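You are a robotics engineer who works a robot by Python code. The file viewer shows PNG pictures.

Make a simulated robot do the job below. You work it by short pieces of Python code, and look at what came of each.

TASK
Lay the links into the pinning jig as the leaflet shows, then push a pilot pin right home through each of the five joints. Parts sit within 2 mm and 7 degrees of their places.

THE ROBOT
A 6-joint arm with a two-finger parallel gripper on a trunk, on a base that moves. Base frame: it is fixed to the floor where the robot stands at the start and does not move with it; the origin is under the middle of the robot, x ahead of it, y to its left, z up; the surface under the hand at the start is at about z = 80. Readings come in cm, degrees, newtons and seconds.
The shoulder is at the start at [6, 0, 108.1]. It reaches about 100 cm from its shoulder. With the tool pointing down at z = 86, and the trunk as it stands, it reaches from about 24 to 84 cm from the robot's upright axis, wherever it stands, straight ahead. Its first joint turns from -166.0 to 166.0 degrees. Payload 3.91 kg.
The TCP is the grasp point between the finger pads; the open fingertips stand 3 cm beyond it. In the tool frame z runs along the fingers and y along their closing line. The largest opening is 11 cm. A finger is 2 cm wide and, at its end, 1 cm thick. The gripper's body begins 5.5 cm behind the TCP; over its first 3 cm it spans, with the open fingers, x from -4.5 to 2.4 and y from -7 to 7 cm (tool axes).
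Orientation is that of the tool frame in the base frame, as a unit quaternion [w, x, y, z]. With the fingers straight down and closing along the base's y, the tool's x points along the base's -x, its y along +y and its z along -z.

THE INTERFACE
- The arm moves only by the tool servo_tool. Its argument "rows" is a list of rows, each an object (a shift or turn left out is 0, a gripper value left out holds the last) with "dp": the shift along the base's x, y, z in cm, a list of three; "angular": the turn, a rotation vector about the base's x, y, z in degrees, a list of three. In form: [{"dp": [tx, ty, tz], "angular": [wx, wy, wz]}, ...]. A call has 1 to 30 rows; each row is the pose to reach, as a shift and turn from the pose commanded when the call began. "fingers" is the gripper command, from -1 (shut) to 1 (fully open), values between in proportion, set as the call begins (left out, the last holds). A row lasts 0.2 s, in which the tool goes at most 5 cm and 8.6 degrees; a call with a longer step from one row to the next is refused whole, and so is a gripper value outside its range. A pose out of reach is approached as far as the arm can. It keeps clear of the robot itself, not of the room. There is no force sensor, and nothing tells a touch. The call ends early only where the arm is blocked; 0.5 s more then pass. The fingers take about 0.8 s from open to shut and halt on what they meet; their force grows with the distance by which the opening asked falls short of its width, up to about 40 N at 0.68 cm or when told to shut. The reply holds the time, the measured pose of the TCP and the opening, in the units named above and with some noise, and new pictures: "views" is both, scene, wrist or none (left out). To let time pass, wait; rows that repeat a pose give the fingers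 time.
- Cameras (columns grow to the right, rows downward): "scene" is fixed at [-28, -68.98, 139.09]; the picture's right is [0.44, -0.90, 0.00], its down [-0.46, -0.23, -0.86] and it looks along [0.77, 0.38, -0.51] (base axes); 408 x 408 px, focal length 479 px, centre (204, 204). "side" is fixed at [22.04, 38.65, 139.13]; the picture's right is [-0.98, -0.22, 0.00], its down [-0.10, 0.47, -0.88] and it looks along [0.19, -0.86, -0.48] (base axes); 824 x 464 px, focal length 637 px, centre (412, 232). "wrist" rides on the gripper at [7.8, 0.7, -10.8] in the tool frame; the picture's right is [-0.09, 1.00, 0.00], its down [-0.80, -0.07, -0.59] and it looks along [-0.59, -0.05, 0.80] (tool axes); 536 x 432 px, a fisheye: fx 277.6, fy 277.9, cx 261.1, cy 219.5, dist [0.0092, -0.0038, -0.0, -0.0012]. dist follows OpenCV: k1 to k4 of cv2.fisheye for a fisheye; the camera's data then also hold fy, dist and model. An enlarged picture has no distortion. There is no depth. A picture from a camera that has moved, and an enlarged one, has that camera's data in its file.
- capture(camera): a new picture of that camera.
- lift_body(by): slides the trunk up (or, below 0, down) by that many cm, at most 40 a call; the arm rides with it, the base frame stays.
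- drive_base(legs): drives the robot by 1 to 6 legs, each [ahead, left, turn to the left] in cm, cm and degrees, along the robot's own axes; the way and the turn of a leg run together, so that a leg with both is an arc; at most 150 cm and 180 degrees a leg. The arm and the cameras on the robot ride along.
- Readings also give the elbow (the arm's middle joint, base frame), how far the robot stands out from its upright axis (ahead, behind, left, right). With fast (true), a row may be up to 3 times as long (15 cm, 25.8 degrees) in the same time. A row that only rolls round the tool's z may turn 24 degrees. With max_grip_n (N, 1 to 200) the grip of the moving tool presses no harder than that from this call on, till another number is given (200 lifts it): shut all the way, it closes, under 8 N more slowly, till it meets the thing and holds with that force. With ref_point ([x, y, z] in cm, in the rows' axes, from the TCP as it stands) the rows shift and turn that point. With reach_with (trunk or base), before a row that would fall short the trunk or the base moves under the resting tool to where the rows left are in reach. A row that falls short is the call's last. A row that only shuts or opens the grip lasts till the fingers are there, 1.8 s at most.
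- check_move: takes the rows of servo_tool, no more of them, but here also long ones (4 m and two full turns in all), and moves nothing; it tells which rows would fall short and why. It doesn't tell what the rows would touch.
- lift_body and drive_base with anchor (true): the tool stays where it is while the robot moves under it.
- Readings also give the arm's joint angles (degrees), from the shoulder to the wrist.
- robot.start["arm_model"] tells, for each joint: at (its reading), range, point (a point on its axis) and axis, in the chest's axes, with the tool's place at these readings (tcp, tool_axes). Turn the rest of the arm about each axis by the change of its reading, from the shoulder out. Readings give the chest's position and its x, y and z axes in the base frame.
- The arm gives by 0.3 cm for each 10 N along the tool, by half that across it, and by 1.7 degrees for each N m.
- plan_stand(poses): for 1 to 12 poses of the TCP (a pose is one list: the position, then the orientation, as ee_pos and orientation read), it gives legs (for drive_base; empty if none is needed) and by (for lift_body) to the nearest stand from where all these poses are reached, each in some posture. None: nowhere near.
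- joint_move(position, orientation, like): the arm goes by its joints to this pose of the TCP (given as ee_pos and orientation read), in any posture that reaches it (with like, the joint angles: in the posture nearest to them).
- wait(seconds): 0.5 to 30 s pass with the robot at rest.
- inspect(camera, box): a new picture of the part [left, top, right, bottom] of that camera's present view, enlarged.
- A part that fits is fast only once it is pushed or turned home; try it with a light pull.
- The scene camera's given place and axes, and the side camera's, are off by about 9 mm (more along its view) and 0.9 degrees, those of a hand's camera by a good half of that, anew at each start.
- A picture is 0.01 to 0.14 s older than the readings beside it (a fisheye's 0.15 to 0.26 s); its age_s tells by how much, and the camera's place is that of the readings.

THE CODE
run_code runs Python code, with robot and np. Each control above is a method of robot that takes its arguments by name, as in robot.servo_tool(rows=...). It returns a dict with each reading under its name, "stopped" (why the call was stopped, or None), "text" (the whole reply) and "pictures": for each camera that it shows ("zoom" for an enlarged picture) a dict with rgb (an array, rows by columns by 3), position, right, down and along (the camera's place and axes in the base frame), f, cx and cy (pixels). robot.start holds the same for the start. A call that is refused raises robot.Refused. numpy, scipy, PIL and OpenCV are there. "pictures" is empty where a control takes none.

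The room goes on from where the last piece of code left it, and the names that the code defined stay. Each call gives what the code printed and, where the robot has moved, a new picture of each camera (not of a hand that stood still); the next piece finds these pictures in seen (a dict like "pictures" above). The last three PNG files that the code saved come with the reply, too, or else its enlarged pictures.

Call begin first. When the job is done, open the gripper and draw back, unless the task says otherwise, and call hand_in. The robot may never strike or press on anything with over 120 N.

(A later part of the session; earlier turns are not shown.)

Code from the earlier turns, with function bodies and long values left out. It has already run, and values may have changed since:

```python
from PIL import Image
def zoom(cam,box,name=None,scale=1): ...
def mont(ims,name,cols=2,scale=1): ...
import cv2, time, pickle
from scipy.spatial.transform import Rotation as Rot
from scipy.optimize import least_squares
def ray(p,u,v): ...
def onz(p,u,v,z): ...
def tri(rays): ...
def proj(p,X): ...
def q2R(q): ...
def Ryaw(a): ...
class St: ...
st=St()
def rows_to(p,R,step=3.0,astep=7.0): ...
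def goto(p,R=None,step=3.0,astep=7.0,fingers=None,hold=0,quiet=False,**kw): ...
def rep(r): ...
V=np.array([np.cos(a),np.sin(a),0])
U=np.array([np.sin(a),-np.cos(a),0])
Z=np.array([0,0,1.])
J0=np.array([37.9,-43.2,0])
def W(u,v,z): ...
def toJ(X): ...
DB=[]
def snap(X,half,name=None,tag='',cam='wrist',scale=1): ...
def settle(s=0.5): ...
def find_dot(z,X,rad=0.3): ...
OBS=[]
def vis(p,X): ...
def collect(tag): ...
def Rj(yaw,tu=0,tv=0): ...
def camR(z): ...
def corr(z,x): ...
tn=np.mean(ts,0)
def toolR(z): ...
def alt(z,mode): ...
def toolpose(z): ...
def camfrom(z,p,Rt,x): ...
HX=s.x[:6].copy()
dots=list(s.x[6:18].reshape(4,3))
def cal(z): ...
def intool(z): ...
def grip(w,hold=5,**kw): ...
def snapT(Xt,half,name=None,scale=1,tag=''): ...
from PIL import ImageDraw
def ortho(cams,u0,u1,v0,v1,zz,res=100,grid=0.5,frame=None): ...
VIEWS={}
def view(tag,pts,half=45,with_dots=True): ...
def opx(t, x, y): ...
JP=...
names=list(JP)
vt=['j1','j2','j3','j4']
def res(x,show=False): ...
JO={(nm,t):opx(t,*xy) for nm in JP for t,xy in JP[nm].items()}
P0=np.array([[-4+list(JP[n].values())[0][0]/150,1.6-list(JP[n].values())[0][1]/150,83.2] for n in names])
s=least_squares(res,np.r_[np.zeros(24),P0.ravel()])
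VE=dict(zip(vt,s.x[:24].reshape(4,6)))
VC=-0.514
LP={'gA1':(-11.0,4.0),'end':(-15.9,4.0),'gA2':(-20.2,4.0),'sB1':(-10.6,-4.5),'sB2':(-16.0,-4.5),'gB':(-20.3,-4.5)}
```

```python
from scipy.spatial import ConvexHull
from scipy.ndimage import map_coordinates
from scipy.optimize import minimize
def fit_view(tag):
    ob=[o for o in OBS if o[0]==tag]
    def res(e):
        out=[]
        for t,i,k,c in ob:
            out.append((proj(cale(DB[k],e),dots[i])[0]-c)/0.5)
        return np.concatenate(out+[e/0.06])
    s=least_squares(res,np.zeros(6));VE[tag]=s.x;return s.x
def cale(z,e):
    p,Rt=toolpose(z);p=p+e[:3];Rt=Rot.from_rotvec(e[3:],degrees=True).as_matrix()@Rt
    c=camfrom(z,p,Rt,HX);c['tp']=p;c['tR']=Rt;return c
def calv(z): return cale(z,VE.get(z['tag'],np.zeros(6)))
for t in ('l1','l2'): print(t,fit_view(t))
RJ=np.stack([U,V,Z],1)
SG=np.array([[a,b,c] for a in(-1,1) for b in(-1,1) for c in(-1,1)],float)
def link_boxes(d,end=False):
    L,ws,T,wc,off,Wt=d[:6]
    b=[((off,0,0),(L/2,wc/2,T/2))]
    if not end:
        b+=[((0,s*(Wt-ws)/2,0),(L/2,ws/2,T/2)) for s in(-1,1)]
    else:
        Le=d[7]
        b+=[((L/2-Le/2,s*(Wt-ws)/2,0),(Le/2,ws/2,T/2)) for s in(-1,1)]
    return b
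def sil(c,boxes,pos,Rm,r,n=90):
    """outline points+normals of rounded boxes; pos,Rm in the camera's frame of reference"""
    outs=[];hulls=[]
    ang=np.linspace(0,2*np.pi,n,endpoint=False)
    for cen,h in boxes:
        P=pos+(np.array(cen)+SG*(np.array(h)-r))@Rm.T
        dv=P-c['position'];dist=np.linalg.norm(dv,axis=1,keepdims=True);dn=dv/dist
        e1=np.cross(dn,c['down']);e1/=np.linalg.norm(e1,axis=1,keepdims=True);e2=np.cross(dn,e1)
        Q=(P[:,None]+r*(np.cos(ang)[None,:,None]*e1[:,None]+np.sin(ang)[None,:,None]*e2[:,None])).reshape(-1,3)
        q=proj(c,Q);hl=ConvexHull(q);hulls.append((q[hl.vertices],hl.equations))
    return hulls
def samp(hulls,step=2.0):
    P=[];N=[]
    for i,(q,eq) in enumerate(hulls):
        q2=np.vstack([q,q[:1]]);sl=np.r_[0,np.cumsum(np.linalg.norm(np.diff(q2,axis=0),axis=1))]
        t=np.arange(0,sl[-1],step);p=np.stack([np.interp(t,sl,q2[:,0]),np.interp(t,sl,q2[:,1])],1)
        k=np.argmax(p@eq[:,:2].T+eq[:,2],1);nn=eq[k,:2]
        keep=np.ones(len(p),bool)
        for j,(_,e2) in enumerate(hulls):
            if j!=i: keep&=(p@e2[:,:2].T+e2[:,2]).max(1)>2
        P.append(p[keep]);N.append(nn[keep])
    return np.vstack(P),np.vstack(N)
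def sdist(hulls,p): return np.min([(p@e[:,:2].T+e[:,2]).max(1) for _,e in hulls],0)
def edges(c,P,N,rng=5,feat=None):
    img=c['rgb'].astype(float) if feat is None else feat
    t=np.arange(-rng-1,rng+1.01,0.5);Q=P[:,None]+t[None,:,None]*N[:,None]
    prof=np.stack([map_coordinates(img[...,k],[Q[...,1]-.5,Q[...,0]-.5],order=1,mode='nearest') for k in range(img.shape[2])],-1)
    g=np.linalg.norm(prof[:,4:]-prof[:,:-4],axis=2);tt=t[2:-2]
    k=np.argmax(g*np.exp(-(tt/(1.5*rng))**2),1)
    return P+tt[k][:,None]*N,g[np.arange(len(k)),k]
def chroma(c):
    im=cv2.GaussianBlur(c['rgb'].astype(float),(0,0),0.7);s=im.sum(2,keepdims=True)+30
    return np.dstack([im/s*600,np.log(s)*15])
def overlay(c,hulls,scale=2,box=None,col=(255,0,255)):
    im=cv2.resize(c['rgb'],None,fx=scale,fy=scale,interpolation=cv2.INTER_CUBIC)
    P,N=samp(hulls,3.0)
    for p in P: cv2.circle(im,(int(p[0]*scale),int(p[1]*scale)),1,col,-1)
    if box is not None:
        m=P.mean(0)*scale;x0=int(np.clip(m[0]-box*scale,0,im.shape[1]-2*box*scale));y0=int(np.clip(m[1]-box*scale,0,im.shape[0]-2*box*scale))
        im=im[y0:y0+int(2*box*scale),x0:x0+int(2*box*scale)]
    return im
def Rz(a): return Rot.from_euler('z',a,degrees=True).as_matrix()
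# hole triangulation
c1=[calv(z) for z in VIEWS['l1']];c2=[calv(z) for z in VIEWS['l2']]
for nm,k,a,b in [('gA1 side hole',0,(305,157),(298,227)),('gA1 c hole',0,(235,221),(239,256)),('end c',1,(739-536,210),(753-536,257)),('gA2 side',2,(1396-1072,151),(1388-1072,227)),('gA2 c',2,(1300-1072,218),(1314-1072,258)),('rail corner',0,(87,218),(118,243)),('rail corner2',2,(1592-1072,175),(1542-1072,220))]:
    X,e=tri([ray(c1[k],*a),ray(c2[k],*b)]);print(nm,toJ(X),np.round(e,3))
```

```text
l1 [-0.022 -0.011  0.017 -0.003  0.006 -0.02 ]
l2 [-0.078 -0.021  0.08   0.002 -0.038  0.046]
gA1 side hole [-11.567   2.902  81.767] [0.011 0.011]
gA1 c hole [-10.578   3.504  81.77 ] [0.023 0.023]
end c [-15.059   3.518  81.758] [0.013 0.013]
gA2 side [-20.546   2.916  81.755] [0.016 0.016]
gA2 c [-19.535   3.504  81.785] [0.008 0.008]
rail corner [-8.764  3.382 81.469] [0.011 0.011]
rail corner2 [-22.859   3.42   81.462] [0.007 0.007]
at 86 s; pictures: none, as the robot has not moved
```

```python
keys=list(LP)
d0=np.array([0.94,0.56,0.5,1.0,0.486,2.2,0.1,1.6])
pose0={'gA1':[-11.31,4.0,0],'end':[-15.8,4.0,0],'gA2':[-20.29,4.0,0],'sB1':[-10.9,-4.5,0],'sB2':[-16.8,-4.5,0],'gB':[-20.9,-4.5,0]}
old={'sB1':None}
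cz=[z for z in DB if z['tag'] in('c1',)]
# first guesses for near rail from side holes in l2
for k,nm,(a,b) in [(3,'sB1',(321,714-536)),(4,'sB2',(928-536,691-536)),(5,'gB',(1456-1072,721-536))]:
    X=toJ(onz(c2[k],a,b,81.765));pose0[nm]=[X[0]+0.257,X[1]+1.1,0]
print(pose0)
use=[(k,c2[i]) for i,k in enumerate(keys)]+[(k,c1[i]) for i,k in enumerate(keys[:3])]
FE={id(c):chroma(c) for k,c in use}
def hl(x,k,c):
    p=x[9+3*keys.index(k):][:3]
    return sil(c,link_boxes(x[:8],k=='end'),W(p[0],p[1],x[8]),RJ@Rz(p[2]),x[6],n=36)
x=np.r_[d0,81.765,np.concatenate([pose0[k] for k in keys])]
for it,rng in enumerate((7,4,3,2)):
    E=[]
    for k,c in use:
        P,N=samp(hl(x,k,c),3);q,g=edges(c,P,N,rng,FE[id(c)]);E.append(q[g>6])
    f=lambda x:np.concatenate([sdist(hl(x,k,c),q) for (k,c),q in zip(use,E)]+[(x[:8]-d0)*3])
    s=least_squares(f,x,loss='cauchy',f_scale=0.8,diff_step=None,max_nfev=8);x=s.x
    print(x[:9],np.median(np.abs(s.fun)))
print(x[9:].reshape(-1,3))
mont([overlay(c,hl(x,k,c),2,130) for k,c in use],'a.png',3)
```

```text
{'gA1': [-11.31, 4.0, 0], 'end': [-15.8, 4.0, 0], 'gA2': [-20.29, 4.0, 0], 'sB1': [np.float64(-11.246844477565652), np.float64(-4.512655852398705), 0], 'sB2': [np.float64(-16.91295624634773), np.float64(-4.465903699059945), 0], 'gB': [np.float64(-20.96265779703682), np.float64(-4.287051643064492), 0]}
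[ 0.954  0.582  0.486  0.946  0.492  2.195  0.128  1.57  81.767] 0.8811104724450729
[ 0.957  0.577  0.487  0.947  0.493  2.183  0.129  1.571 81.76 ] 0.5419710623428386
[ 0.957  0.574  0.487  0.946  0.494  2.177  0.126  1.571 81.76 ] 0.45843483729663603
[ 0.959  0.579  0.486  0.949  0.494  2.183  0.129  1.572 81.762] 0.4179483782859421
[[-11.305   3.992  -0.009]
 [-15.794   4.003  -0.076]
 [-20.299   3.994   0.186]
 [-11.23   -4.5    -0.969]
 [-16.875  -4.484  -1.604]
 [-20.969  -4.275  -0.154]]
at 86 s; pictures: a.png
```

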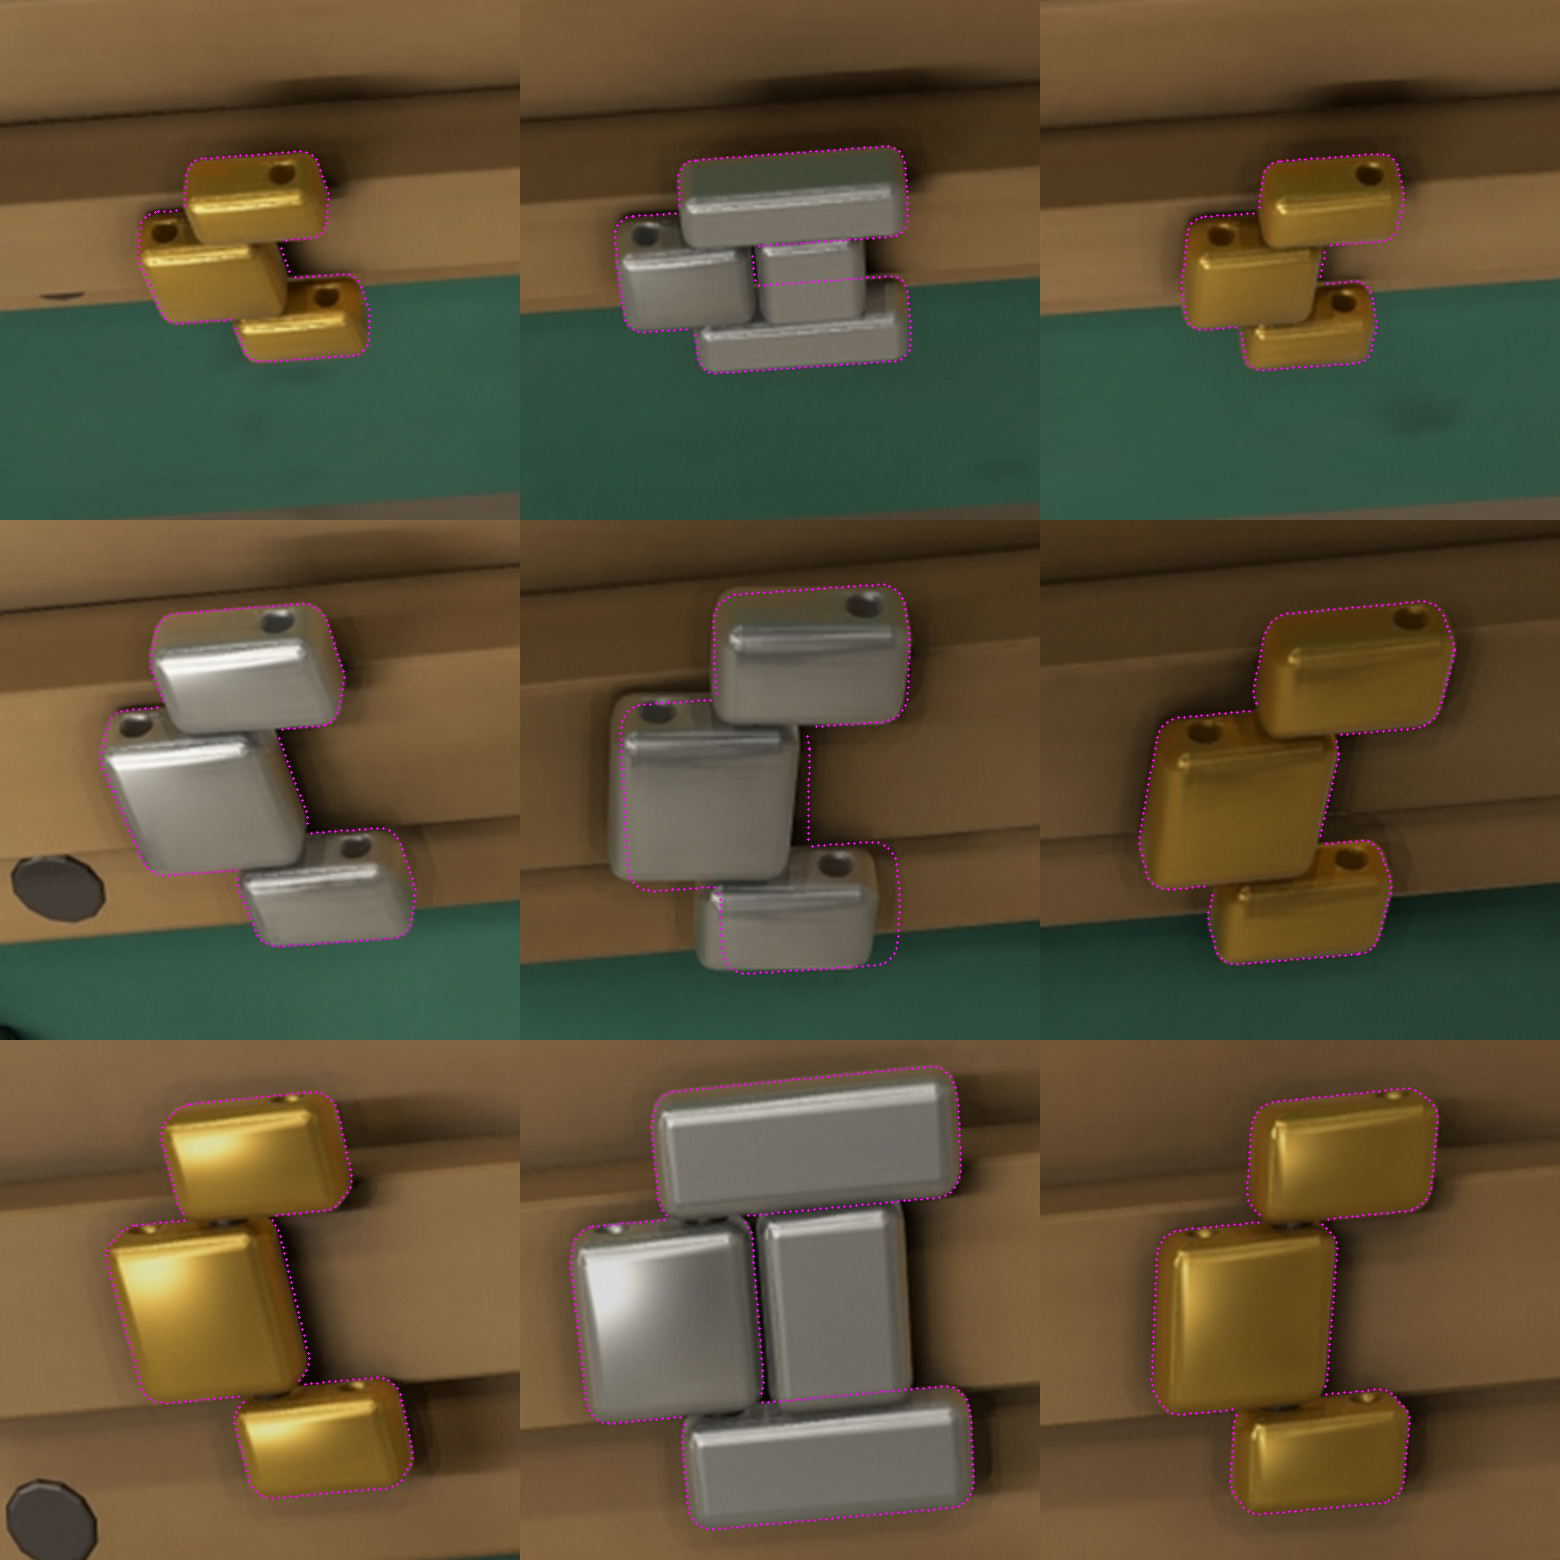

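```python
LD=np.array([0.96,0.58,0.49,0.95,0.497,2.19,0.125,1.57]);LPOSE={k:x[9+3*i:12+3*i].copy() for i,k in enumerate(keys)};ZL=81.762
goto(W(-15,-2,93),Rj(0),quiet=True)
goto(W(-5,-1,92),Rj(-90),quiet=True)
goto(W(0,VC,88),Rj(-90),quiet=True)
jp2=[W(-5,0,83.3),W(-2,0,83.3),W(1.5,0,83.3),W(5,0,83.3),W(-1,-4,83),W(-1,-6.5,83),W(3,-4,83),W(3,-6.5,83)]
view('j5',jp2)
print([(o[0],o[1]) for o in OBS if o[0]=='j5']);print(fit_view('j5'))
ortho([calv(z) for z in VIEWS['j5']],-8.5,8,-8.5,3,83.11,95,0.5).save('a.png')
```

```text
[('j5', 0), ('j5', 2)]
[-0.02   0.072  0.009  0.01  -0.     0.036]
at 92 s; pictures: scene, wrist, side, a.png
```

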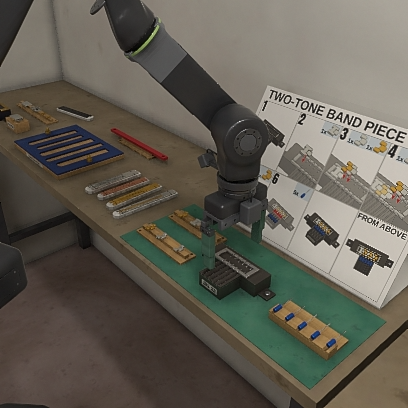

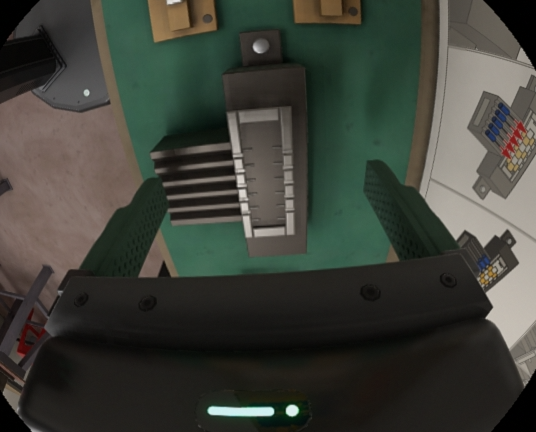

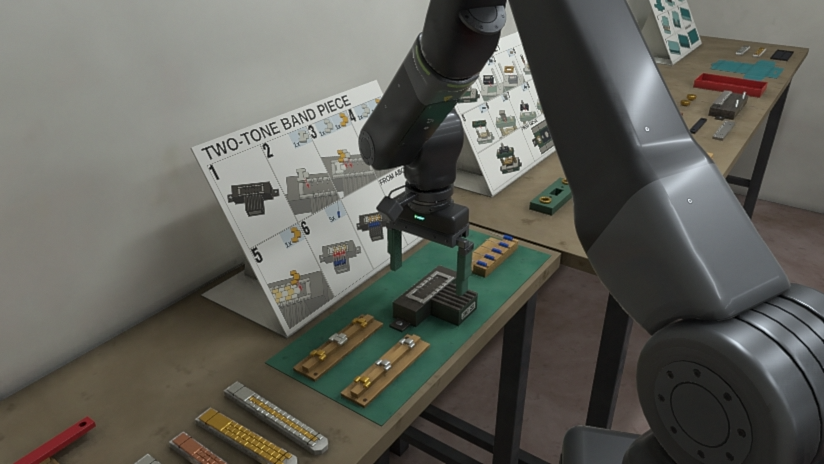

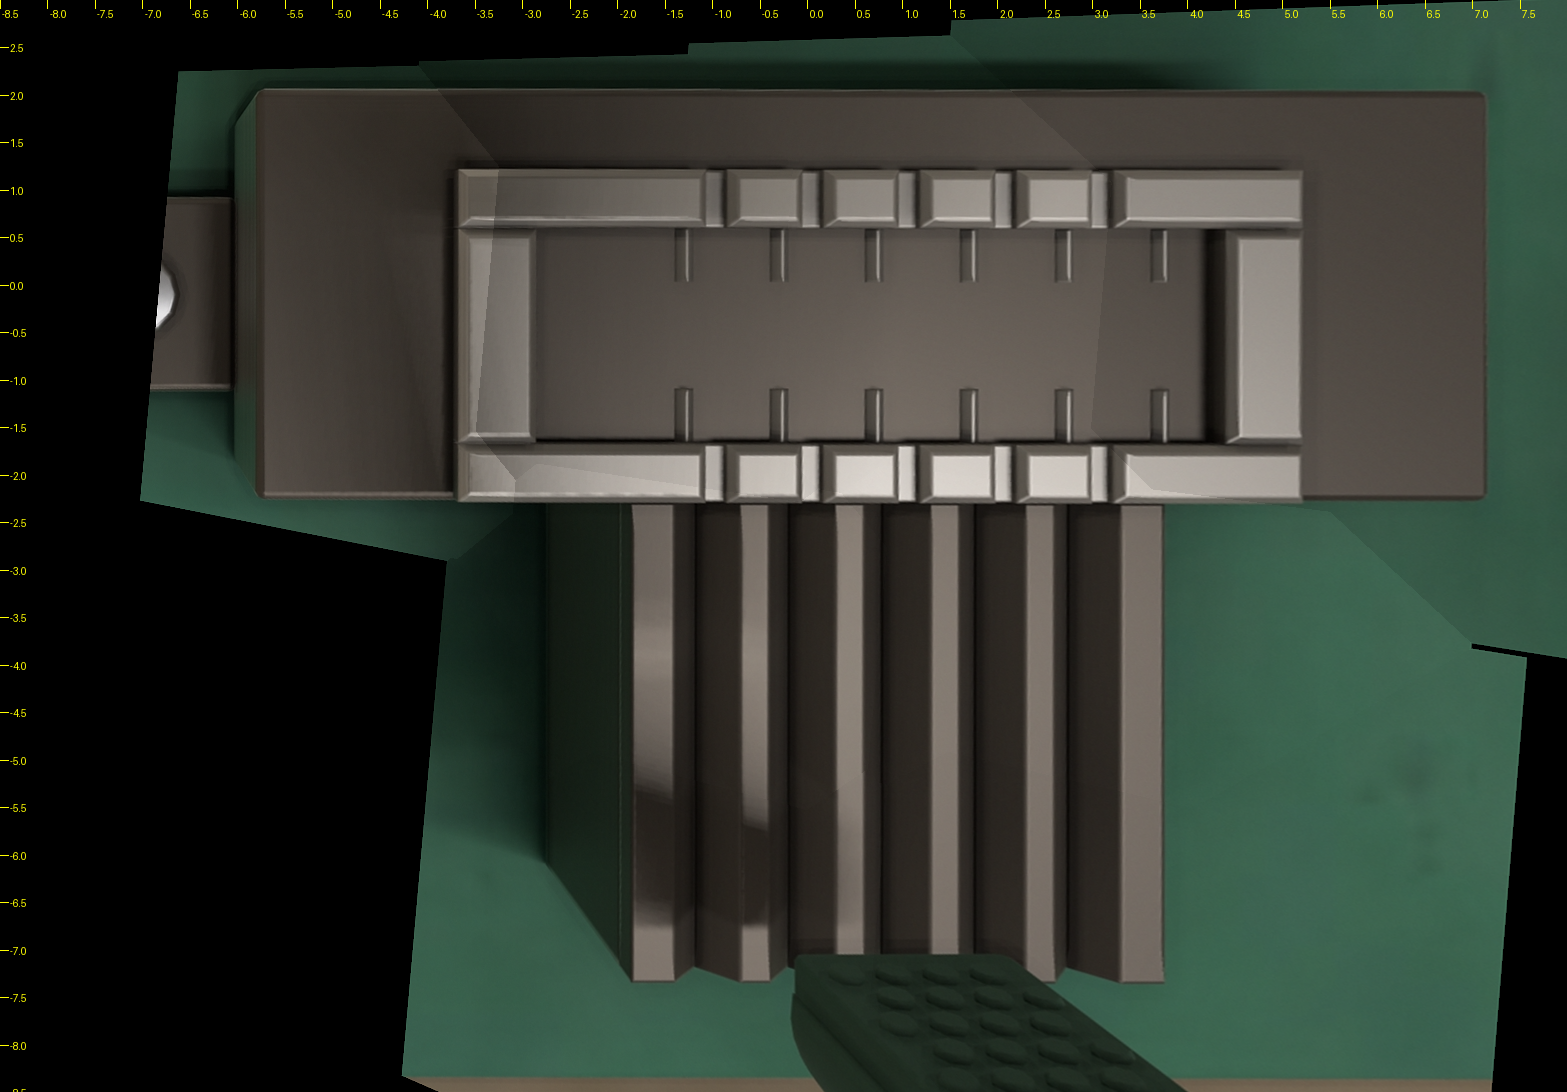

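```python
# segment: axis ('u' = runs along u at given v, 'v' = runs along v at given u), lateral, from, to, z, channel(0 bright,1 green), sign of the gradient along +lateral
SEG=[['u',2.06,-5.6,7.0,83.09,1,1],['v',7.14,-2.1,1.9,83.09,1,1],['u',-2.24,-5.6,-3.9,83.09,1,-1],['u',-2.24,5.4,7.0,83.09,1,-1],['v',-5.81,-2.1,1.9,83.07,1,-1],
['u',1.21,-3.6,-1.3,83.335,0,-1],['u',1.21,3.2,4.9,83.335,0,-1],['v',-3.736,-2.1,1.1,83.335,0,1],['v',4.93,-2.1,1.1,83.40,0,-1],['v',3.73,-7.1,-2.6,83.10,1,1]]
for k in range(4): SEG.append(['u',1.21,-0.85+k,-0.3+k,83.335,0,-1])
for k in range(5): SEG.append(['v',-0.715+k,-7.1,-2.6,83.11,0,1])
for k in range(5): SEG.append(['v',-1.43+k,-7.1,-2.6,83.11,0,-1])
for a,b in [(-1.78,-1.47),(3.35,3.68)]+[(-0.66+k,-0.48+k) for k in range(4)]: SEG.append(['u',-7.32,a,b,83.10,1,-1])
def segpts(S=None,step=0.08):
    S=SEG if S is None else S
    P=[];N=[];C=[];I=[]
    for i,(ax,l,a,b,zz,ch,sg) in enumerate(S):
        for t in np.arange(a,b+1e-6,step):
            P.append(W(t,l,zz) if ax=='u' else W(l,t,zz));N.append((V if ax=='u' else U)*sg);C.append(ch);I.append(i)
    return np.array(P),np.array(N),np.array(C),np.array(I)
def feats(z):
    if 'F' not in z:
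        im=cv2.GaussianBlur(z['rgb'].astype(np.float32),(0,0),0.8)
        z['F']=np.dstack([np.log(im.sum(2)+30),4*(im[...,1]-im[...,0])/(im.sum(2)+30)])
    return z['F']
def boxhull(c,lo,hi,pos=np.zeros(3),Rm=np.eye(3)):
    lo=np.array(lo,float);hi=np.array(hi,float);P=pos+((lo+hi)/2+SG*(hi-lo)/2)@Rm.T
    q=proj(c,P);h=ConvexHull(q);return q[h.vertices],h.equations
def fingerhulls(z,m=0.12,held=None):
    c=intool(z);w=z['w']/2;H=[]
    for s in(-1,1):
        for zlo,zhi,t in ((-0.2,3.0,1.0),(-4.5,0.2,1.5)):
            ys=sorted([s*(w-m),s*(w+t+m)]);H.append(boxhull(c,[-1-m,ys[0],zlo],[1+m,ys[1],zhi+m]))
    return H
def locate(zs,e0=None,search=0.25,occ=None,S=None,ret=False,verbose=True):
    P,N,C,I=segpts(S);e=np.zeros(6) if e0 is None else e0.copy();T=[]
    for z in zs:
        c=cale(z,e);q=proj(c,P);H,Wd=z['rgb'].shape[:2]
        ok=(q>12).all(1)&(q[:,0]<Wd-12)&(q[:,1]<H-12)&(sdist(fingerhulls(z),q)>4)
        ct=(P-c['position'])@c['tR'];ok&=(ct[:,0]/ct[:,2]>-0.92)   # gripper body
        if occ is not None: ok&=sdist(occ(c),q)>10
        if ok.sum()==0: continue
        Tn=np.cross(N[ok],Z);d=proj(c,P[ok]+0.01*Tn)-q[ok];n=np.stack([-d[:,1],d[:,0]],1);n/=np.linalg.norm(n,axis=1,keepdims=True)
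        n*=np.sign(((proj(c,P[ok]+0.01*N[ok])-q[ok])*n).sum(1))[:,None]
        T.append((z,P[ok],n,C[ok],I[ok]))
    def grad(z,q,n,ch):
        F=feats(z);f=lambda p:map_coordinates(F,[p[...,1]-.5,p[...,0]-.5,np.broadcast_to(ch,p.shape[:-1])],order=1,mode='nearest')
        return f(q+1.2*n)-f(q-1.2*n)
    if search:
        g=np.arange(-search,search+.001,0.02);G=np.array([a*U+b*V for a in g for b in g]);sc=np.zeros(len(G))
        for z,p,n,ch,_ in T:
            q=proj(cale(z,e),(p[None]-G[:,None]).reshape(-1,3)).reshape(len(G),-1,2)
            sc+=np.clip(grad(z,q,n[None],ch[None]),-0.25,0.25).sum(1)
        e[:3]+=G[np.argmax(sc)]
    for rng in (6,3,2.5):
        M=[]
        for z,p,n,ch,ii in T:
            q=proj(cale(z,e),p);t=np.arange(-rng,rng+.01,0.25)
            g=grad(z,q[:,None]+t[None,:,None]*n[:,None],n[:,None],ch[:,None]);k=np.argmax(g,1);ok=(g.max(1)>0.06)&(k>0)&(k<len(t)-1)
            M.append((z,p[ok],n[ok],(q+t[k][:,None]*n)[ok],ii[ok]))
        f=lambda e:np.concatenate([((proj(cale(z,e),p)-q)*n).sum(1) for z,p,n,q,_ in M if len(p)]+[e/np.array([.1]*3+[.06]*3)*2.5])
        s=least_squares(f,e,loss='soft_l1',f_scale=0.7,x_scale=0.05);e=s.x
    if verbose: print('  locate n',len(s.fun),'med',np.median(np.abs(s.fun)).round(2),'e(uvz)',toJ(e[:3]+J0),e[3:])
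    return (e,M) if ret else e
def segres(t,e):
    _,M=locate(VIEWS[t],e,0,ret=True,verbose=False);out={}
    for z,p,n,q,ii in M:
        c=cale(z,e)
        for pp,qq,i in zip(p,q,ii):
            X=toJ(onz(c,*qq,pp[2]));out.setdefault(i,[]).append(X[1 if SEG[i][0]=='u' else 0]-SEG[i][1])
    return np.array([np.median(out[i]) if len(out.get(i,[]))>1 else np.nan for i in range(len(SEG))])
for t in ('j1','j2','j3','j4','j5'):
    print(t,toJ(VE[t][:3]+J0));locate(VIEWS[t])
print((10*np.array([segres(t,VE[t]) for t in ('j1','j2','j3','j4','j5')]).T).round(2))
```

```text
j1 [-0.007 -0.041 -0.002]
  locate n 1269 med 0.75 e(uvz) [ 0.017  0.057 -0.063] [0.696 0.601 0.12 ]
j2 [-0.074 -0.015 -0.004]
  locate n 1204 med 0.25 e(uvz) [-0.101 -0.023  0.012] [-0.227  0.123 -0.08 ]
j3 [0.098 0.07  0.011]
  locate n 1593 med 0.65 e(uvz) [ 0.084  0.151 -0.003] [ 0.007  0.427 -0.065]
j4 [-0.027 -0.004  0.043]
  locate n 1642 med 0.5 e(uvz) [-0.087  0.017 -0.017] [-0.575  0.43  -0.133]
j5 [-0.058 -0.046  0.009]
  locate n 2225 med 0.49 e(uvz) [-0.08  -0.038 -0.068] [-0.362  0.171  0.087]
[[ 0.24  0.02  0.06  0.18  0.11]
 [  nan   nan   nan   nan   nan]
 [-0.12   nan -0.4  -0.25 -0.25]
 [  nan   nan -0.41 -0.13 -0.37]
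 [-0.03   nan -0.1    nan  0.09]
 [ 0.08  0.07  0.14 -0.06 -0.07]
 [ 0.    0.02  0.01 -0.05 -0.21]
 [-0.11 -0.09 -0.19 -0.09  0.06]
 [  nan -0.14  0.42 -0.21  0.2 ]
 [  nan   nan  0.04  0.12  0.34]
 [ 0.05  0.04  0.09 -0.08 -0.13]
 [ 0.04  0.03  0.03 -0.05 -0.15]
 [ 0.03  0.03  0.01 -0.05 -0.18]
 [ 0.02  0.03  0.01 -0.04 -0.2 ]
 [-0.09  0.08 -0.23  0.14  0.26]
 [-0.04  0.08 -0.21  0.12  0.24]
 [ 0.    0.07 -0.18  0.07  0.19]
 [ 0.02  0.06 -0.17  0.01  0.17]
 [  nan  0.04 -0.16 -0.06  0.12]
 [ 0.23  0.14  0.07  0.1   0.21]
 [ 0.2   0.11  0.07  0.08  0.2 ]
 [ 0.18  0.08  0.07  0.06  0.2 ]
 [ 0.16  0.04  0.08  0.04  0.2 ]
 [ 0.14  0.02  0.08  0.    0.22]
 [ 0.07   nan   nan   nan -0.28]
 [  nan   nan   nan  0.   -0.39]
 [ 0.06   nan   nan -0.03 -0.31]
 [ 0.01   nan   nan -0.02   nan]
 [-0.     nan   nan -0.02   nan]
 [ 0.     nan   nan -0.02   nan]]
at 92 s; pictures: none, as the robot has not moved
```

```python
import inspect as _i
def locate(zs,e0=None,search=0.25,occ=None,S=None,ret=False,verbose=True):
    P,N,C,I=segpts(S);e=np.zeros(6) if e0 is None else e0.copy();T=[]
    for z in zs:
        c=cale(z,e);q=proj(c,P);H,Wd=z['rgb'].shape[:2]
        ok=(q>12).all(1)&(q[:,0]<Wd-12)&(q[:,1]<H-12)&(sdist(fingerhulls(z),q)>4)
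        ct=(P-c['position'])@c['tR'];ok&=(ct[:,0]/ct[:,2]>-0.92)
        if occ is not None: ok&=sdist(occ(c),q)>10
        if ok.sum()==0: continue
        Tn=np.cross(N[ok],Z);d=proj(c,P[ok]+0.01*Tn)-q[ok];n=np.stack([-d[:,1],d[:,0]],1);n/=np.linalg.norm(n,axis=1,keepdims=True)
        n*=np.sign(((proj(c,P[ok]+0.01*N[ok])-q[ok])*n).sum(1))[:,None]
        T.append((z,P[ok],n,C[ok],I[ok]))
    def grad(z,q,n,ch):
        F=feats(z);f=lambda p:map_coordinates(F,[p[...,1]-.5,p[...,0]-.5,np.broadcast_to(ch,p.shape[:-1])],order=1,mode='nearest')
        return f(q+1.2*n)-f(q-1.2*n)
    if search:
        g=np.arange(-search,search+.001,0.02);G=np.array([a*U+b*V for a in g for b in g]);sc=np.zeros(len(G))
        for z,p,n,ch,_ in T:
            q=proj(cale(z,e),(p[None]-G[:,None]).reshape(-1,3)).reshape(len(G),-1,2)
            sc+=np.clip(grad(z,q,n[None],ch[None]),-0.25,0.25).sum(1)
        e[:3]+=G[np.argmax(sc)]
    for rng in (6,3,2.5):
        M=[]
        for z,p,n,ch,ii in T:
            q=proj(cale(z,e),p);t=np.arange(-rng,rng+.01,0.25)
            g=grad(z,q[:,None]+t[None,:,None]*n[:,None],n[:,None],ch[:,None]);k=np.argmax(g,1);ok=(g.max(1)>0.06)&(k>0)&(k<len(t)-1)
            M.append((z,p[ok],n[ok],(q+t[k][:,None]*n)[ok],ii[ok]))
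        f=lambda e:np.concatenate([((proj(cale(z,e),p)-q)*n).sum(1) for z,p,n,q,_ in M if len(p)])
        def g4(y):
            r=f(np.r_[y[:3],0,0,y[3]]);r=np.sign(r)*np.sqrt(2*0.49*(np.sqrt(1+r*r/0.49)-1))
            return np.r_[r,y/np.array([.1,.1,.07,.08])*2.5]
        s=least_squares(g4,e[[0,1,2,5]],x_scale=0.05);e=np.r_[s.x[:3],0,0,s.x[3]]
    if verbose: print('  locate n',len(s.fun),'med',np.median(np.abs(s.fun)).round(2),'e(uvz)',toJ(e[:3]+J0),'yaw',e[5].round(2))
    return (e,M) if ret else e
def segres(t,e):
    out={}
    _,M=locate(VIEWS[t],e,0,ret=True,verbose=False)
    for z,p,n,q,ii in M:
        c=cale(z,e)
        for pp,qq,i in zip(p,q,ii):
            X=toJ(onz(c,*qq,pp[2]));out.setdefault(i,[]).append(X[1 if SEG[i][0]=='u' else 0]-SEG[i][1])
    return np.array([np.median(out[i]) if len(out.get(i,[]))>1 else np.nan for i in range(len(SEG))])
for i in range(19,24): SEG[i][1]+=0.012
SEG[2][1]-=0.025;SEG[3][1]-=0.02;SEG[0][1]+=0.012
for i in range(14,19): SEG[i][1]+=0.004
EE={}
for t in ('j1','j2','j3','j4','j5'):
    print(t,toJ(VE[t][:3]+J0));EE[t]=locate(VIEWS[t])
RS=np.array([segres(t,EE[t]) for t in EE]).T;print((10*RS).round(2))
def draw(im,u0,v1,res,lines,col='red'):
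    d=ImageDraw.Draw(im)
    for (a,b,c_,e_) in lines: d.line([(a-u0)*res,(v1-b)*res,(c_-u0)*res,(v1-e_)*res],fill=col)
    return im
ims=[]
for t in('j5','j2'):
    im=ortho([cale(z,EE[t]) for z in VIEWS[t]],-4,5.5,-2.6,1.6,83.115,150,0.5)
    ims.append(draw(im,-4,1.6,150,[(-1.322+k+s,-1.2,-1.322+k+s,-0.9) for k in range(6) for s in(-.095,.095)]+[(-1.322+k-.25,VC+s,-1.322+k+.25,VC+s) for k in range(6) for s in(-.565,.565)]))
mont(ims,'a.png',1)
```

```text
j1 [-0.007 -0.041 -0.002]
  locate n 1284 med 0.47 e(uvz) [-0.011 -0.052 -0.006] yaw 0.01
j2 [-0.074 -0.015 -0.004]
  locate n 1199 med 0.47 e(uvz) [-0.074 -0.02   0.02 ] yaw -0.02
j3 [0.098 0.07  0.011]
  locate n 1633 med 0.67 e(uvz) [0.111 0.073 0.012] yaw -0.06
j4 [-0.027 -0.004  0.043]
  locate n 1644 med 0.47 e(uvz) [-0.023 -0.006  0.049] yaw -0.05
j5 [-0.058 -0.046  0.009]
  locate n 2234 med 0.47 e(uvz) [-0.063 -0.039 -0.015] yaw 0.11
[[ 0.03 -0.06 -0.08  0.05  0.03]
 [  nan   nan   nan   nan   nan]
 [ 0.03   nan -0.15  0.02  0.05]
 [  nan   nan -0.23 -0.    0.03]
 [-0.04   nan  0.01   nan  0.04]
 [-0.03  0.11  0.16 -0.05 -0.05]
 [-0.1   0.06 -0.   -0.09 -0.09]
 [-0.1  -0.13 -0.08 -0.04 -0.05]
 [-0.11 -0.05 -0.   -0.11 -0.04]
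 [  nan   nan  0.15  0.16  0.18]
 [-0.03  0.08  0.1  -0.06 -0.07]
 [-0.06  0.08  0.04 -0.05 -0.08]
 [-0.06  0.08 -0.   -0.06 -0.1 ]
 [-0.08  0.07 -0.   -0.06 -0.11]
 [-0.12  0.03 -0.17  0.12  0.11]
 [-0.08  0.05 -0.14  0.1   0.09]
 [-0.04  0.05 -0.11  0.03  0.03]
 [-0.02  0.05 -0.11 -0.   -0.  ]
 [  nan  0.06 -0.09 -0.07 -0.07]
 [ 0.12  0.    0.06  0.    0.01]
 [ 0.09 -0.02  0.06 -0.03 -0.03]
 [ 0.06 -0.03  0.05 -0.05 -0.03]
 [ 0.05 -0.05  0.05 -0.09 -0.04]
 [ 0.   -0.05  0.08 -0.07 -0.04]
 [-0.02   nan  0.13 -0.05 -0.09]
 [  nan   nan   nan -0.04 -0.17]
 [-0.     nan  0.11 -0.06 -0.13]
 [-0.06   nan  0.11 -0.03   nan]
 [-0.09   nan  0.11 -0.07   nan]
 [-0.06   nan  0.08 -0.07   nan]]
at 92 s; pictures: a.png
```

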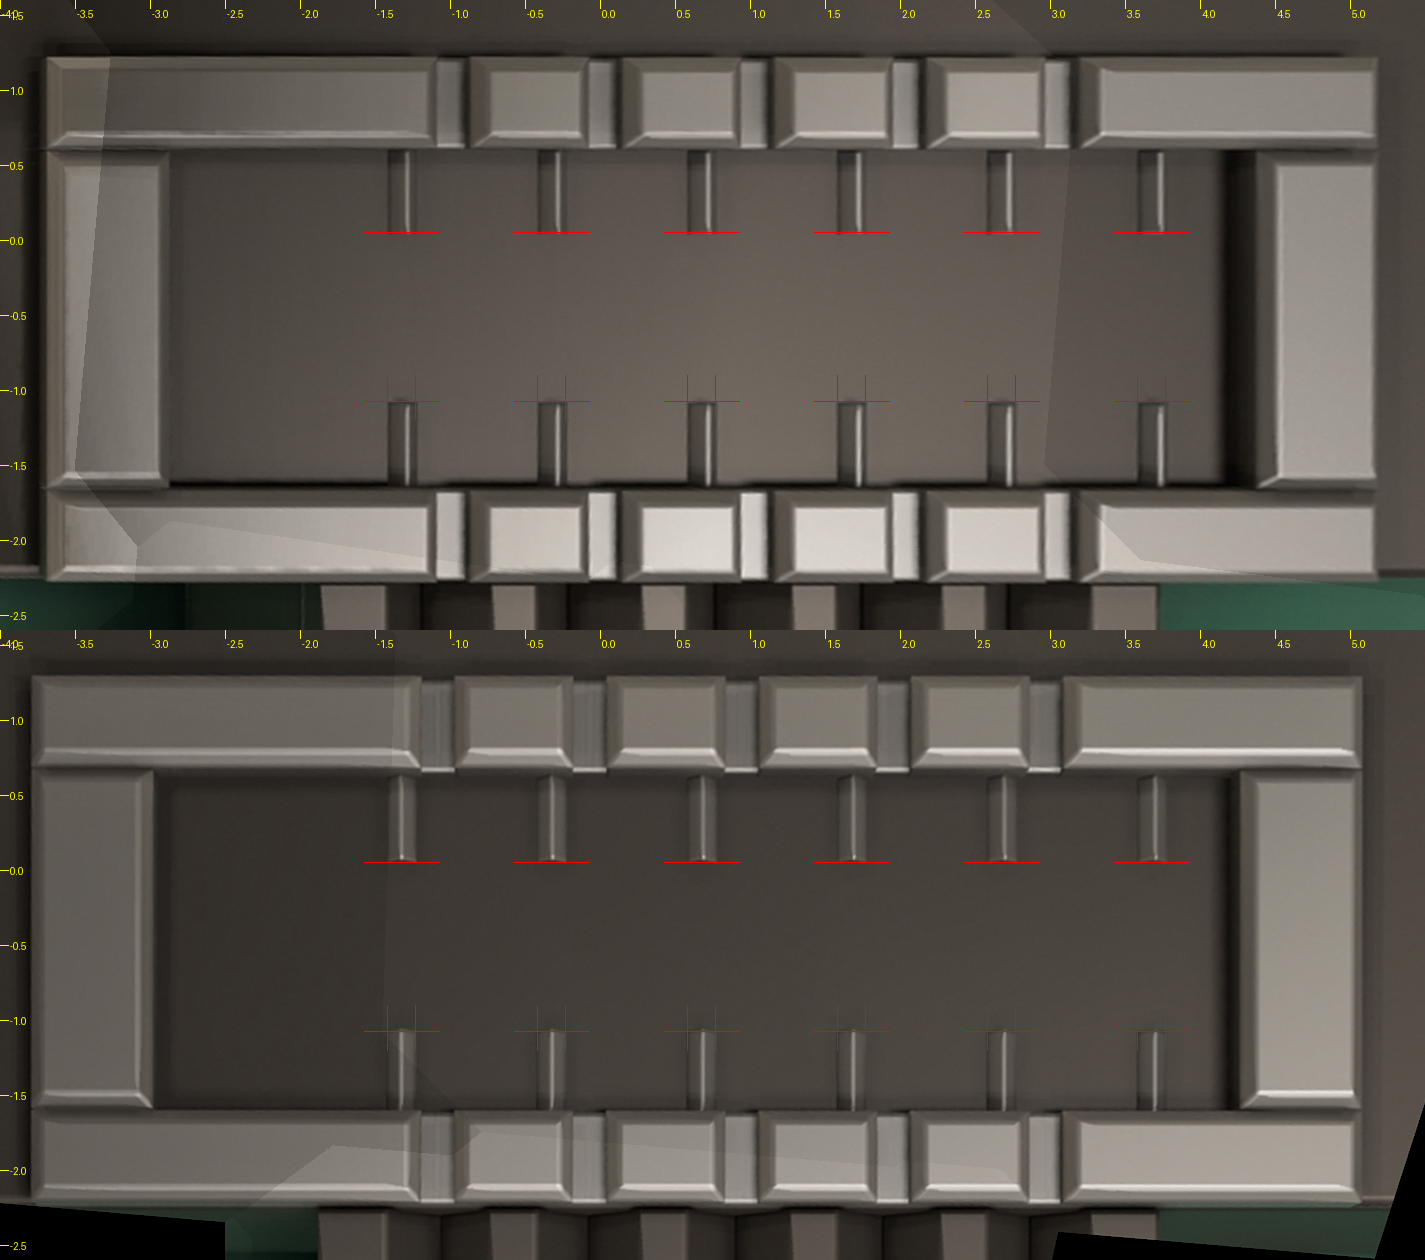

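```python
def snapbox(box,tag=''):
    z=dict(zoom('wrist',box));z.update(ee=np.array(st.last['ee_pos']),q=st.last['orientation'],tag=tag,cam='wrist',cmdp=st.p.copy(),cmdR=st.R,w=st.last['width'],ja=st.last['joint angles'])
    return z
def snaps(pts,half=45,tag=''):
    p=robot.capture(camera='wrist')['pictures']['wrist'];p=dict(p);p.update(ee=np.array(st.last['ee_pos']),q=st.last['orientation']);c=cal(p);out=[]
    for X in pts:
        u,v=proj(c,X)[0]
        if not(0<u<536 and 0<v<280): continue
        u=np.clip(u,half,536-half);v=np.clip(v,half*.8,432-half)
        out.append(snapbox([u-half,v-half*.8,u+half,v+half*.8],tag))
    return out
jp3=[W(-4.5,0,83.3),W(-1,0,83.3),W(5,0,83.3),W(0,-3.5,83),W(0,-6.3,83)]
def where(pts=None,occ=None,s=0.6,verbose=False):
    settle(s);zs=snaps(jp3 if pts is None else pts);e=locate(zs,occ=occ,verbose=verbose);c=cale(zs[0],e)
    return toJ(c['tp']),c['tR'],zs,e
grip(2.4)
base=np.array([0,VC,88.0])
for d in [(0,0,0),(.03,0,0),(.06,0,0),(.09,0,0),(.06,0,0),(.03,0,0),(0,0,0),(0,.03,0),(0,.06,0),(0,.09,0),(0,.06,0),(0,.03,0),(0,0,0),(0,0,-.03),(0,0,-.06),(0,0,-.09),(0,0,-.3),(0,0,-.6),(0,0,-.9)]:
    goto(W(*(base+d)),quiet=True);t0=time.time();p,Rt,zs,e=where()
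    print(np.array(d)*10,'true',(p-base)*10,'read',(toJ(np.array(st.last['ee_pos']))-base)*10,round(time.time()-t0,1))
```

```text
[0 0 0] true [-0.406 -0.384  0.531] read [0.183 0.017 0.5  ] 7.1
[0.3 0.  0. ] true [ 0.24  -0.788  0.748] read [ 0.598 -1.76   1.1  ] 6.1
[0.6 0.  0. ] true [ 0.234 -0.787  0.715] read [ 0.598 -1.76   1.1  ] 6.0
[0.9 0.  0. ] true [ 0.238 -0.79   0.712] read [ 0.598 -1.76   1.1  ] 6.7
[0.6 0.  0. ] true [ 0.223 -0.787  0.72 ] read [ 0.598 -1.76   1.1  ] 6.1
[0.3 0.  0. ] true [ 0.235 -0.79   0.709] read [ 0.598 -1.76   1.1  ] 5.9
[0 0 0] true [ 0.227 -0.791  0.722] read [ 0.598 -1.76   1.1  ] 6.2
[0.  0.3 0. ] true [ 0.236 -0.787  0.71 ] read [ 0.598 -1.76   1.1  ] 7.0
[0.  0.6 0. ] true [-0.035 -0.309  0.068] read [0.329 0.186 0.1  ] 6.8
[0.  0.9 0. ] true [-0.169 -0.009  0.245] read [0.214 0.463 0.3  ] 5.7
[0.  0.6 0. ] true [ 0.518 -0.438  0.314] read [0.814 0.063 0.5  ] 5.6
[0.  0.3 0. ] true [ 0.511 -0.434  0.299] read [0.814 0.063 0.5  ] 6.4
[0 0 0] true [ 0.511 -0.429  0.292] read [0.814 0.063 0.5  ] 5.6
[ 0.   0.  -0.3] true [ 0.515 -0.427  0.296] read [0.814 0.063 0.5  ] 6.1
[ 0.   0.  -0.6] true [ 0.511 -0.431  0.302] read [0.814 0.063 0.5  ] 7.1
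[ 0.   0.  -0.9] true [ 0.384 -0.163 -0.489] read [ 0.698  0.34  -0.4  ] 6.4
[ 0.  0. -3.] true [-0.435 -0.634 -2.823] read [-0.648 -0.329 -3.1  ] 7.0
[ 0.  0. -6.] true [ 0.416 -0.406 -6.39 ] read [ 0.806 -0.699 -6.6  ] 6.5
[ 0.  0. -9.] true [ 0.213 -0.082 -8.626] read [ 0.767 -0.606 -8.3  ] 7.9
at 113 s; pictures: scene, wrist, side, 576_zoom.png, 577_zoom.png, 578_zoom.png
```

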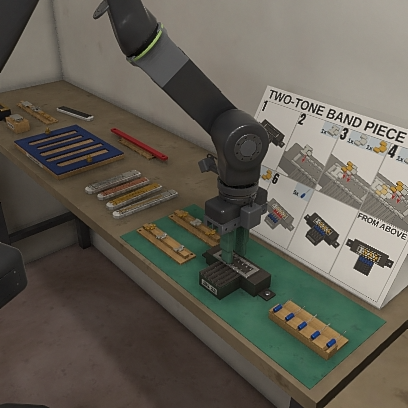

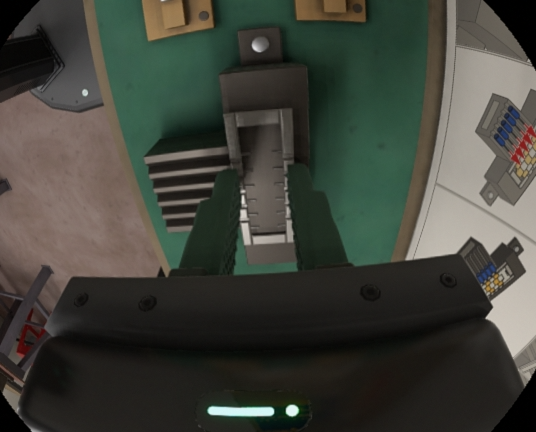

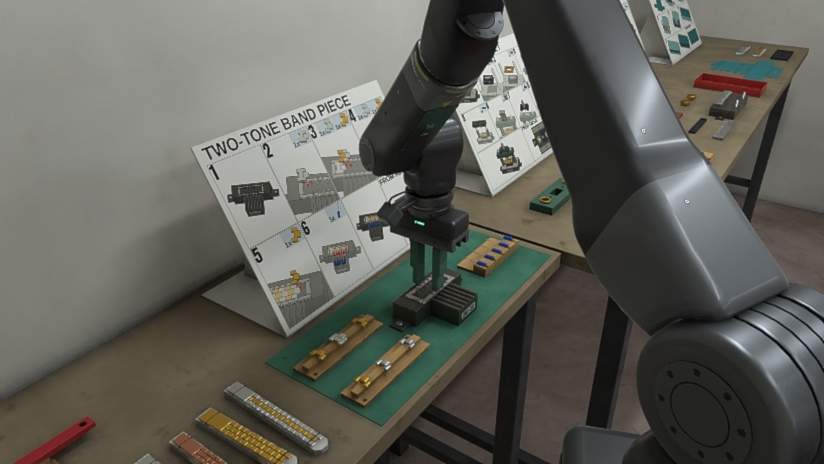

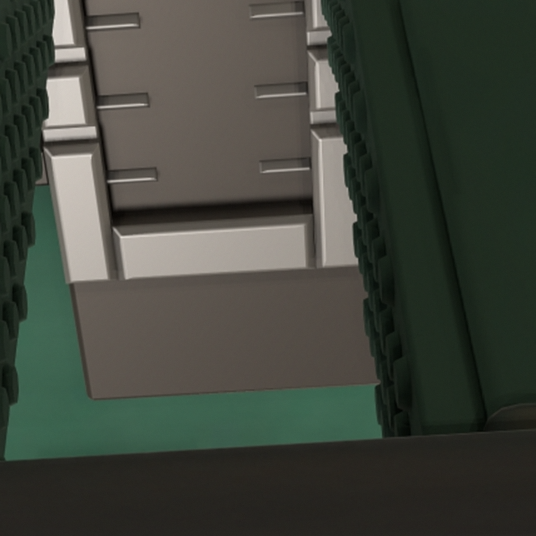

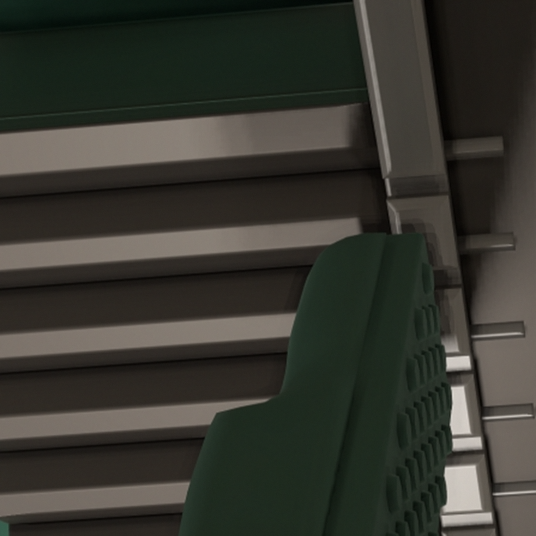

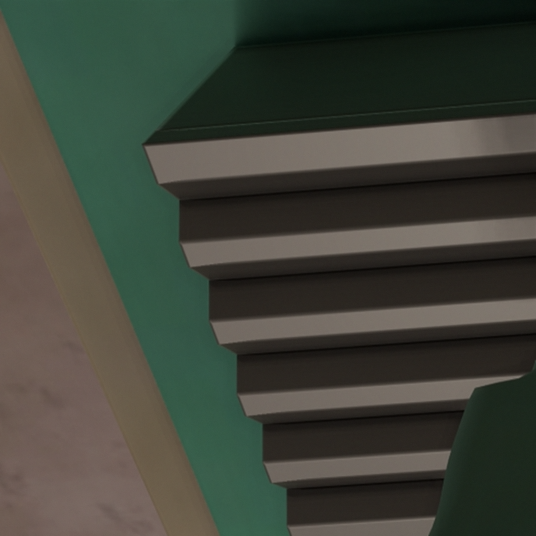

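```python
def where_dots(s=0.6,verbose=False):
    settle(s);ob=[]
    for i,X in enumerate(dots):
        zs=snaps([X])
        if not zs: continue
        z=zs[0];c=cal(z);q=proj(c,X);ct=(X-c['position'])@c['tR']
        if sdist(fingerhulls(z),q)[0]<25 or ct[0]/ct[2]<-0.9: continue
        k=find_dot(c,X)
        if k is not None and np.linalg.norm(k-q[0])<40: ob.append((z,X,k))
    f=lambda y:np.concatenate([(proj(cale(z,y),X)[0]-k)/0.6 for z,X,k in ob]+[y/np.array([.06,.06,.06,.03,.03,.06])])
    s_=least_squares(f,np.zeros(6));e=s_.x;c=cale(ob[0][0],e)
    if verbose: print('  dots',len(ob),'res',np.abs(s_.fun).max().round(2),toJ(e[:3]+J0))
    return toJ(c['tp']),c['tR'],[o[0] for o in ob],e
def fit_link(c,mk,x0,prior,end=False,occ=None,rngs=(8,5,3,2.5),gmin=6):
    """mk(x)->(pos,Rm) in the frame of camera c"""
    F=chroma(c);x=np.array(x0,float);x0=x.copy();bx=link_boxes(LD,end)
    H=lambda x:sil(c,bx,*mk(x),LD[6],n=36)
    for rng in rngs:
        P,N=samp(H(x),3)
        if occ is not None:
            k=sdist(occ,P)>3;P=P[k];N=N[k]
        q,g=edges(c,P,N,rng,F);q=q[g>gmin]
        def f(x):
            r=sdist(H(x),q);return np.r_[np.sign(r)*np.sqrt(np.log1p((r/(0.3*rng))**2))*0.3*rng,(x-x0)/np.array(prior)*2]
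        s=least_squares(f,x,x_scale=np.array(prior),max_nfev=10);x=s.x
    return x,H(x),np.median(np.abs(s.fun))
def link_on_rail(k,e,x0=None):
    p=LPOSE[k] if x0 is None else x0
    z=snaps([W(p[0]+0.1,p[1],ZL)])[0];c=cale(z,e)
    x,H,m=fit_link(c,lambda x:(W(x[0],x[1],ZL),RJ@Rz(x[2])),p,[.3,.3,8],k=='end',occ=fingerhulls(z,0.03))
    return x,overlay(c,H,2,220),m
goto(W(0,VC,90),quiet=True)
grip(3.4)
k='end';p=LPOSE[k]
goto(W(p[0]-0.05,p[1],90),Rj(-90),quiet=True)
goto(W(p[0]-0.05,p[1],86),step=1.5)
tp,Rt,zs,e=where_dots(verbose=True);print(tp)
xk,im,m=link_on_rail(k,e);print(xk,m,LPOSE[k]);Image.fromarray(im).save('a.png')
```

```text
t 117.7 cmd [ 47.685 -30.111  86.   ] err [ 0.065 -0.059  0.22 ] rot err [0.127 0.222 0.012] w 3.42
  dots 3 res 1.94 [ 0.024 -0.043 -0.116]
[-15.732   4.068  86.069]
[-15.796   4.003  -0.178] 0.43913706806288233 [-15.794   4.003  -0.076]
at 118 s; pictures: scene, wrist, side, a.png
```

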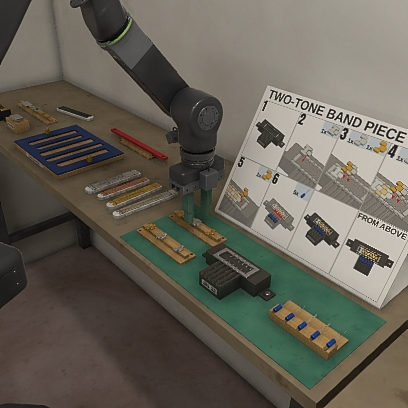

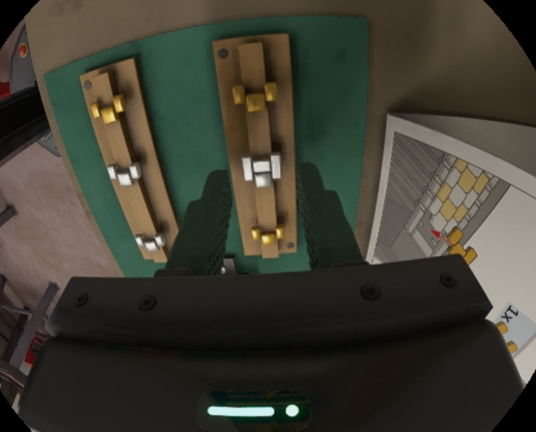

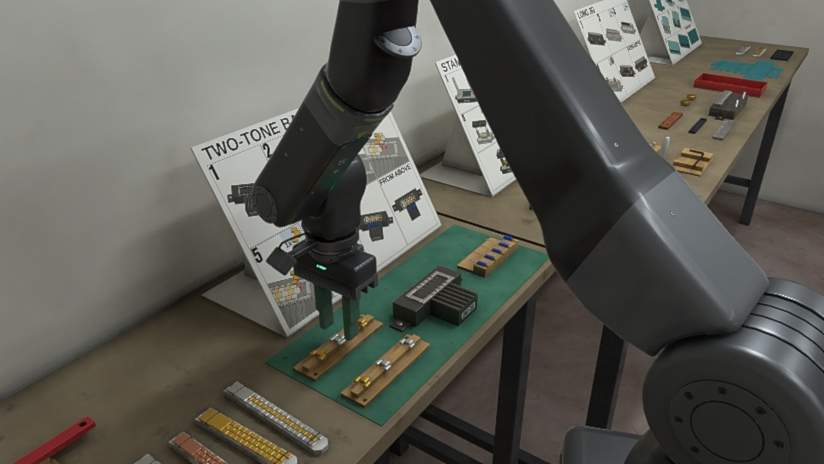

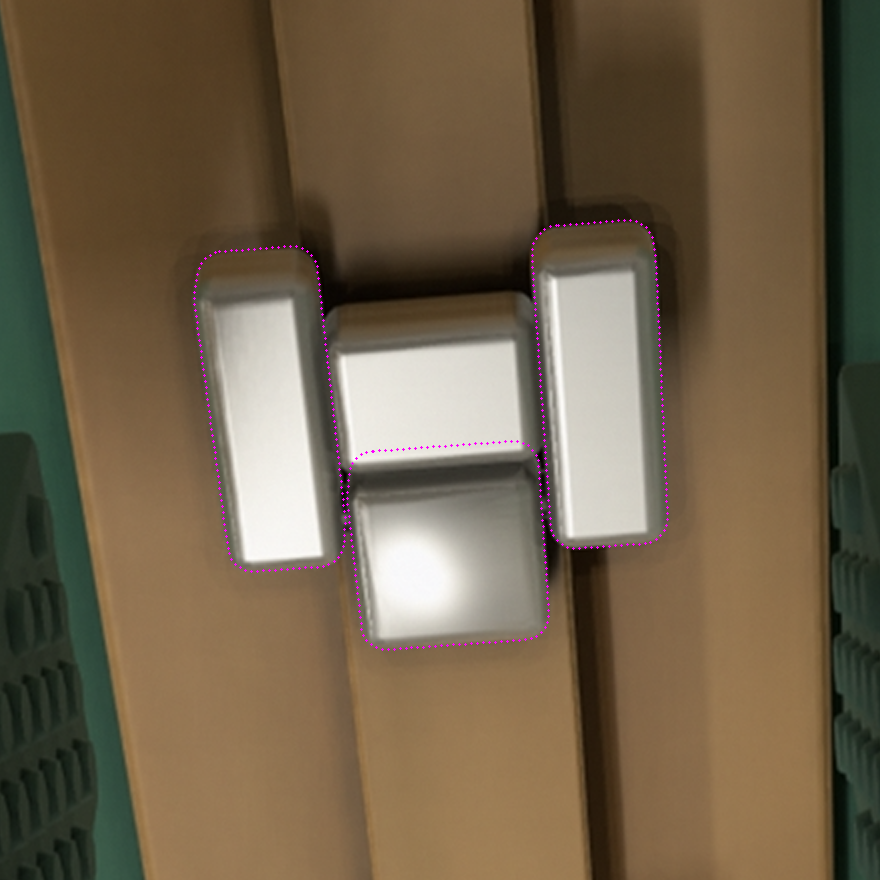

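```python
def servo(target,tol,meas,n=10,bias=None,lift=0.25,R=None):
    target=np.array(target,float);tol=np.array(tol);b=[np.zeros(3) if bias is None else np.array(bias,float)]
    prev=None
    for i in range(n):
        cmd=target-np.mean(b,0)
        if i>0 and lift: goto(W(*(cmd+[0,0,lift])),quiet=True)
        goto(W(*cmd),R,step=0.5,quiet=True)
        m=meas();err=m[0]-target;b.append(m[0]-cmd)
        print('  try',i,'err mm',(err*10).round(2))
        if (np.abs(err)<=tol).all(): return True,m,np.mean(b,0)
    return False,m,np.mean(b,0)
ZG=84.75
ok,m,b=servo([-15.85,4.003,ZG],[.08,.06,.025],where_dots);print(ok,b)
a=snap(W(-15.8,4,82),34,cam='scene');b_=snap(W(-15.8,4,82),60,cam='side');c_=snapT([0,0,3],45)
mont([a['rgb'],c_['rgb']],'a.png',2,1.3);mont([b_['rgb']],'b.png',1,1.5)
```

```text
try 0 err mm [0.45 0.11 0.34]
  try 1 err mm [ 0.16 -0.65 -0.34]
  try 2 err mm [ 0.26 -0.15 -0.05]
True [ 0.034 -0.02   0.005]
at 123 s; pictures: scene, wrist, side, a.png, b.png
```

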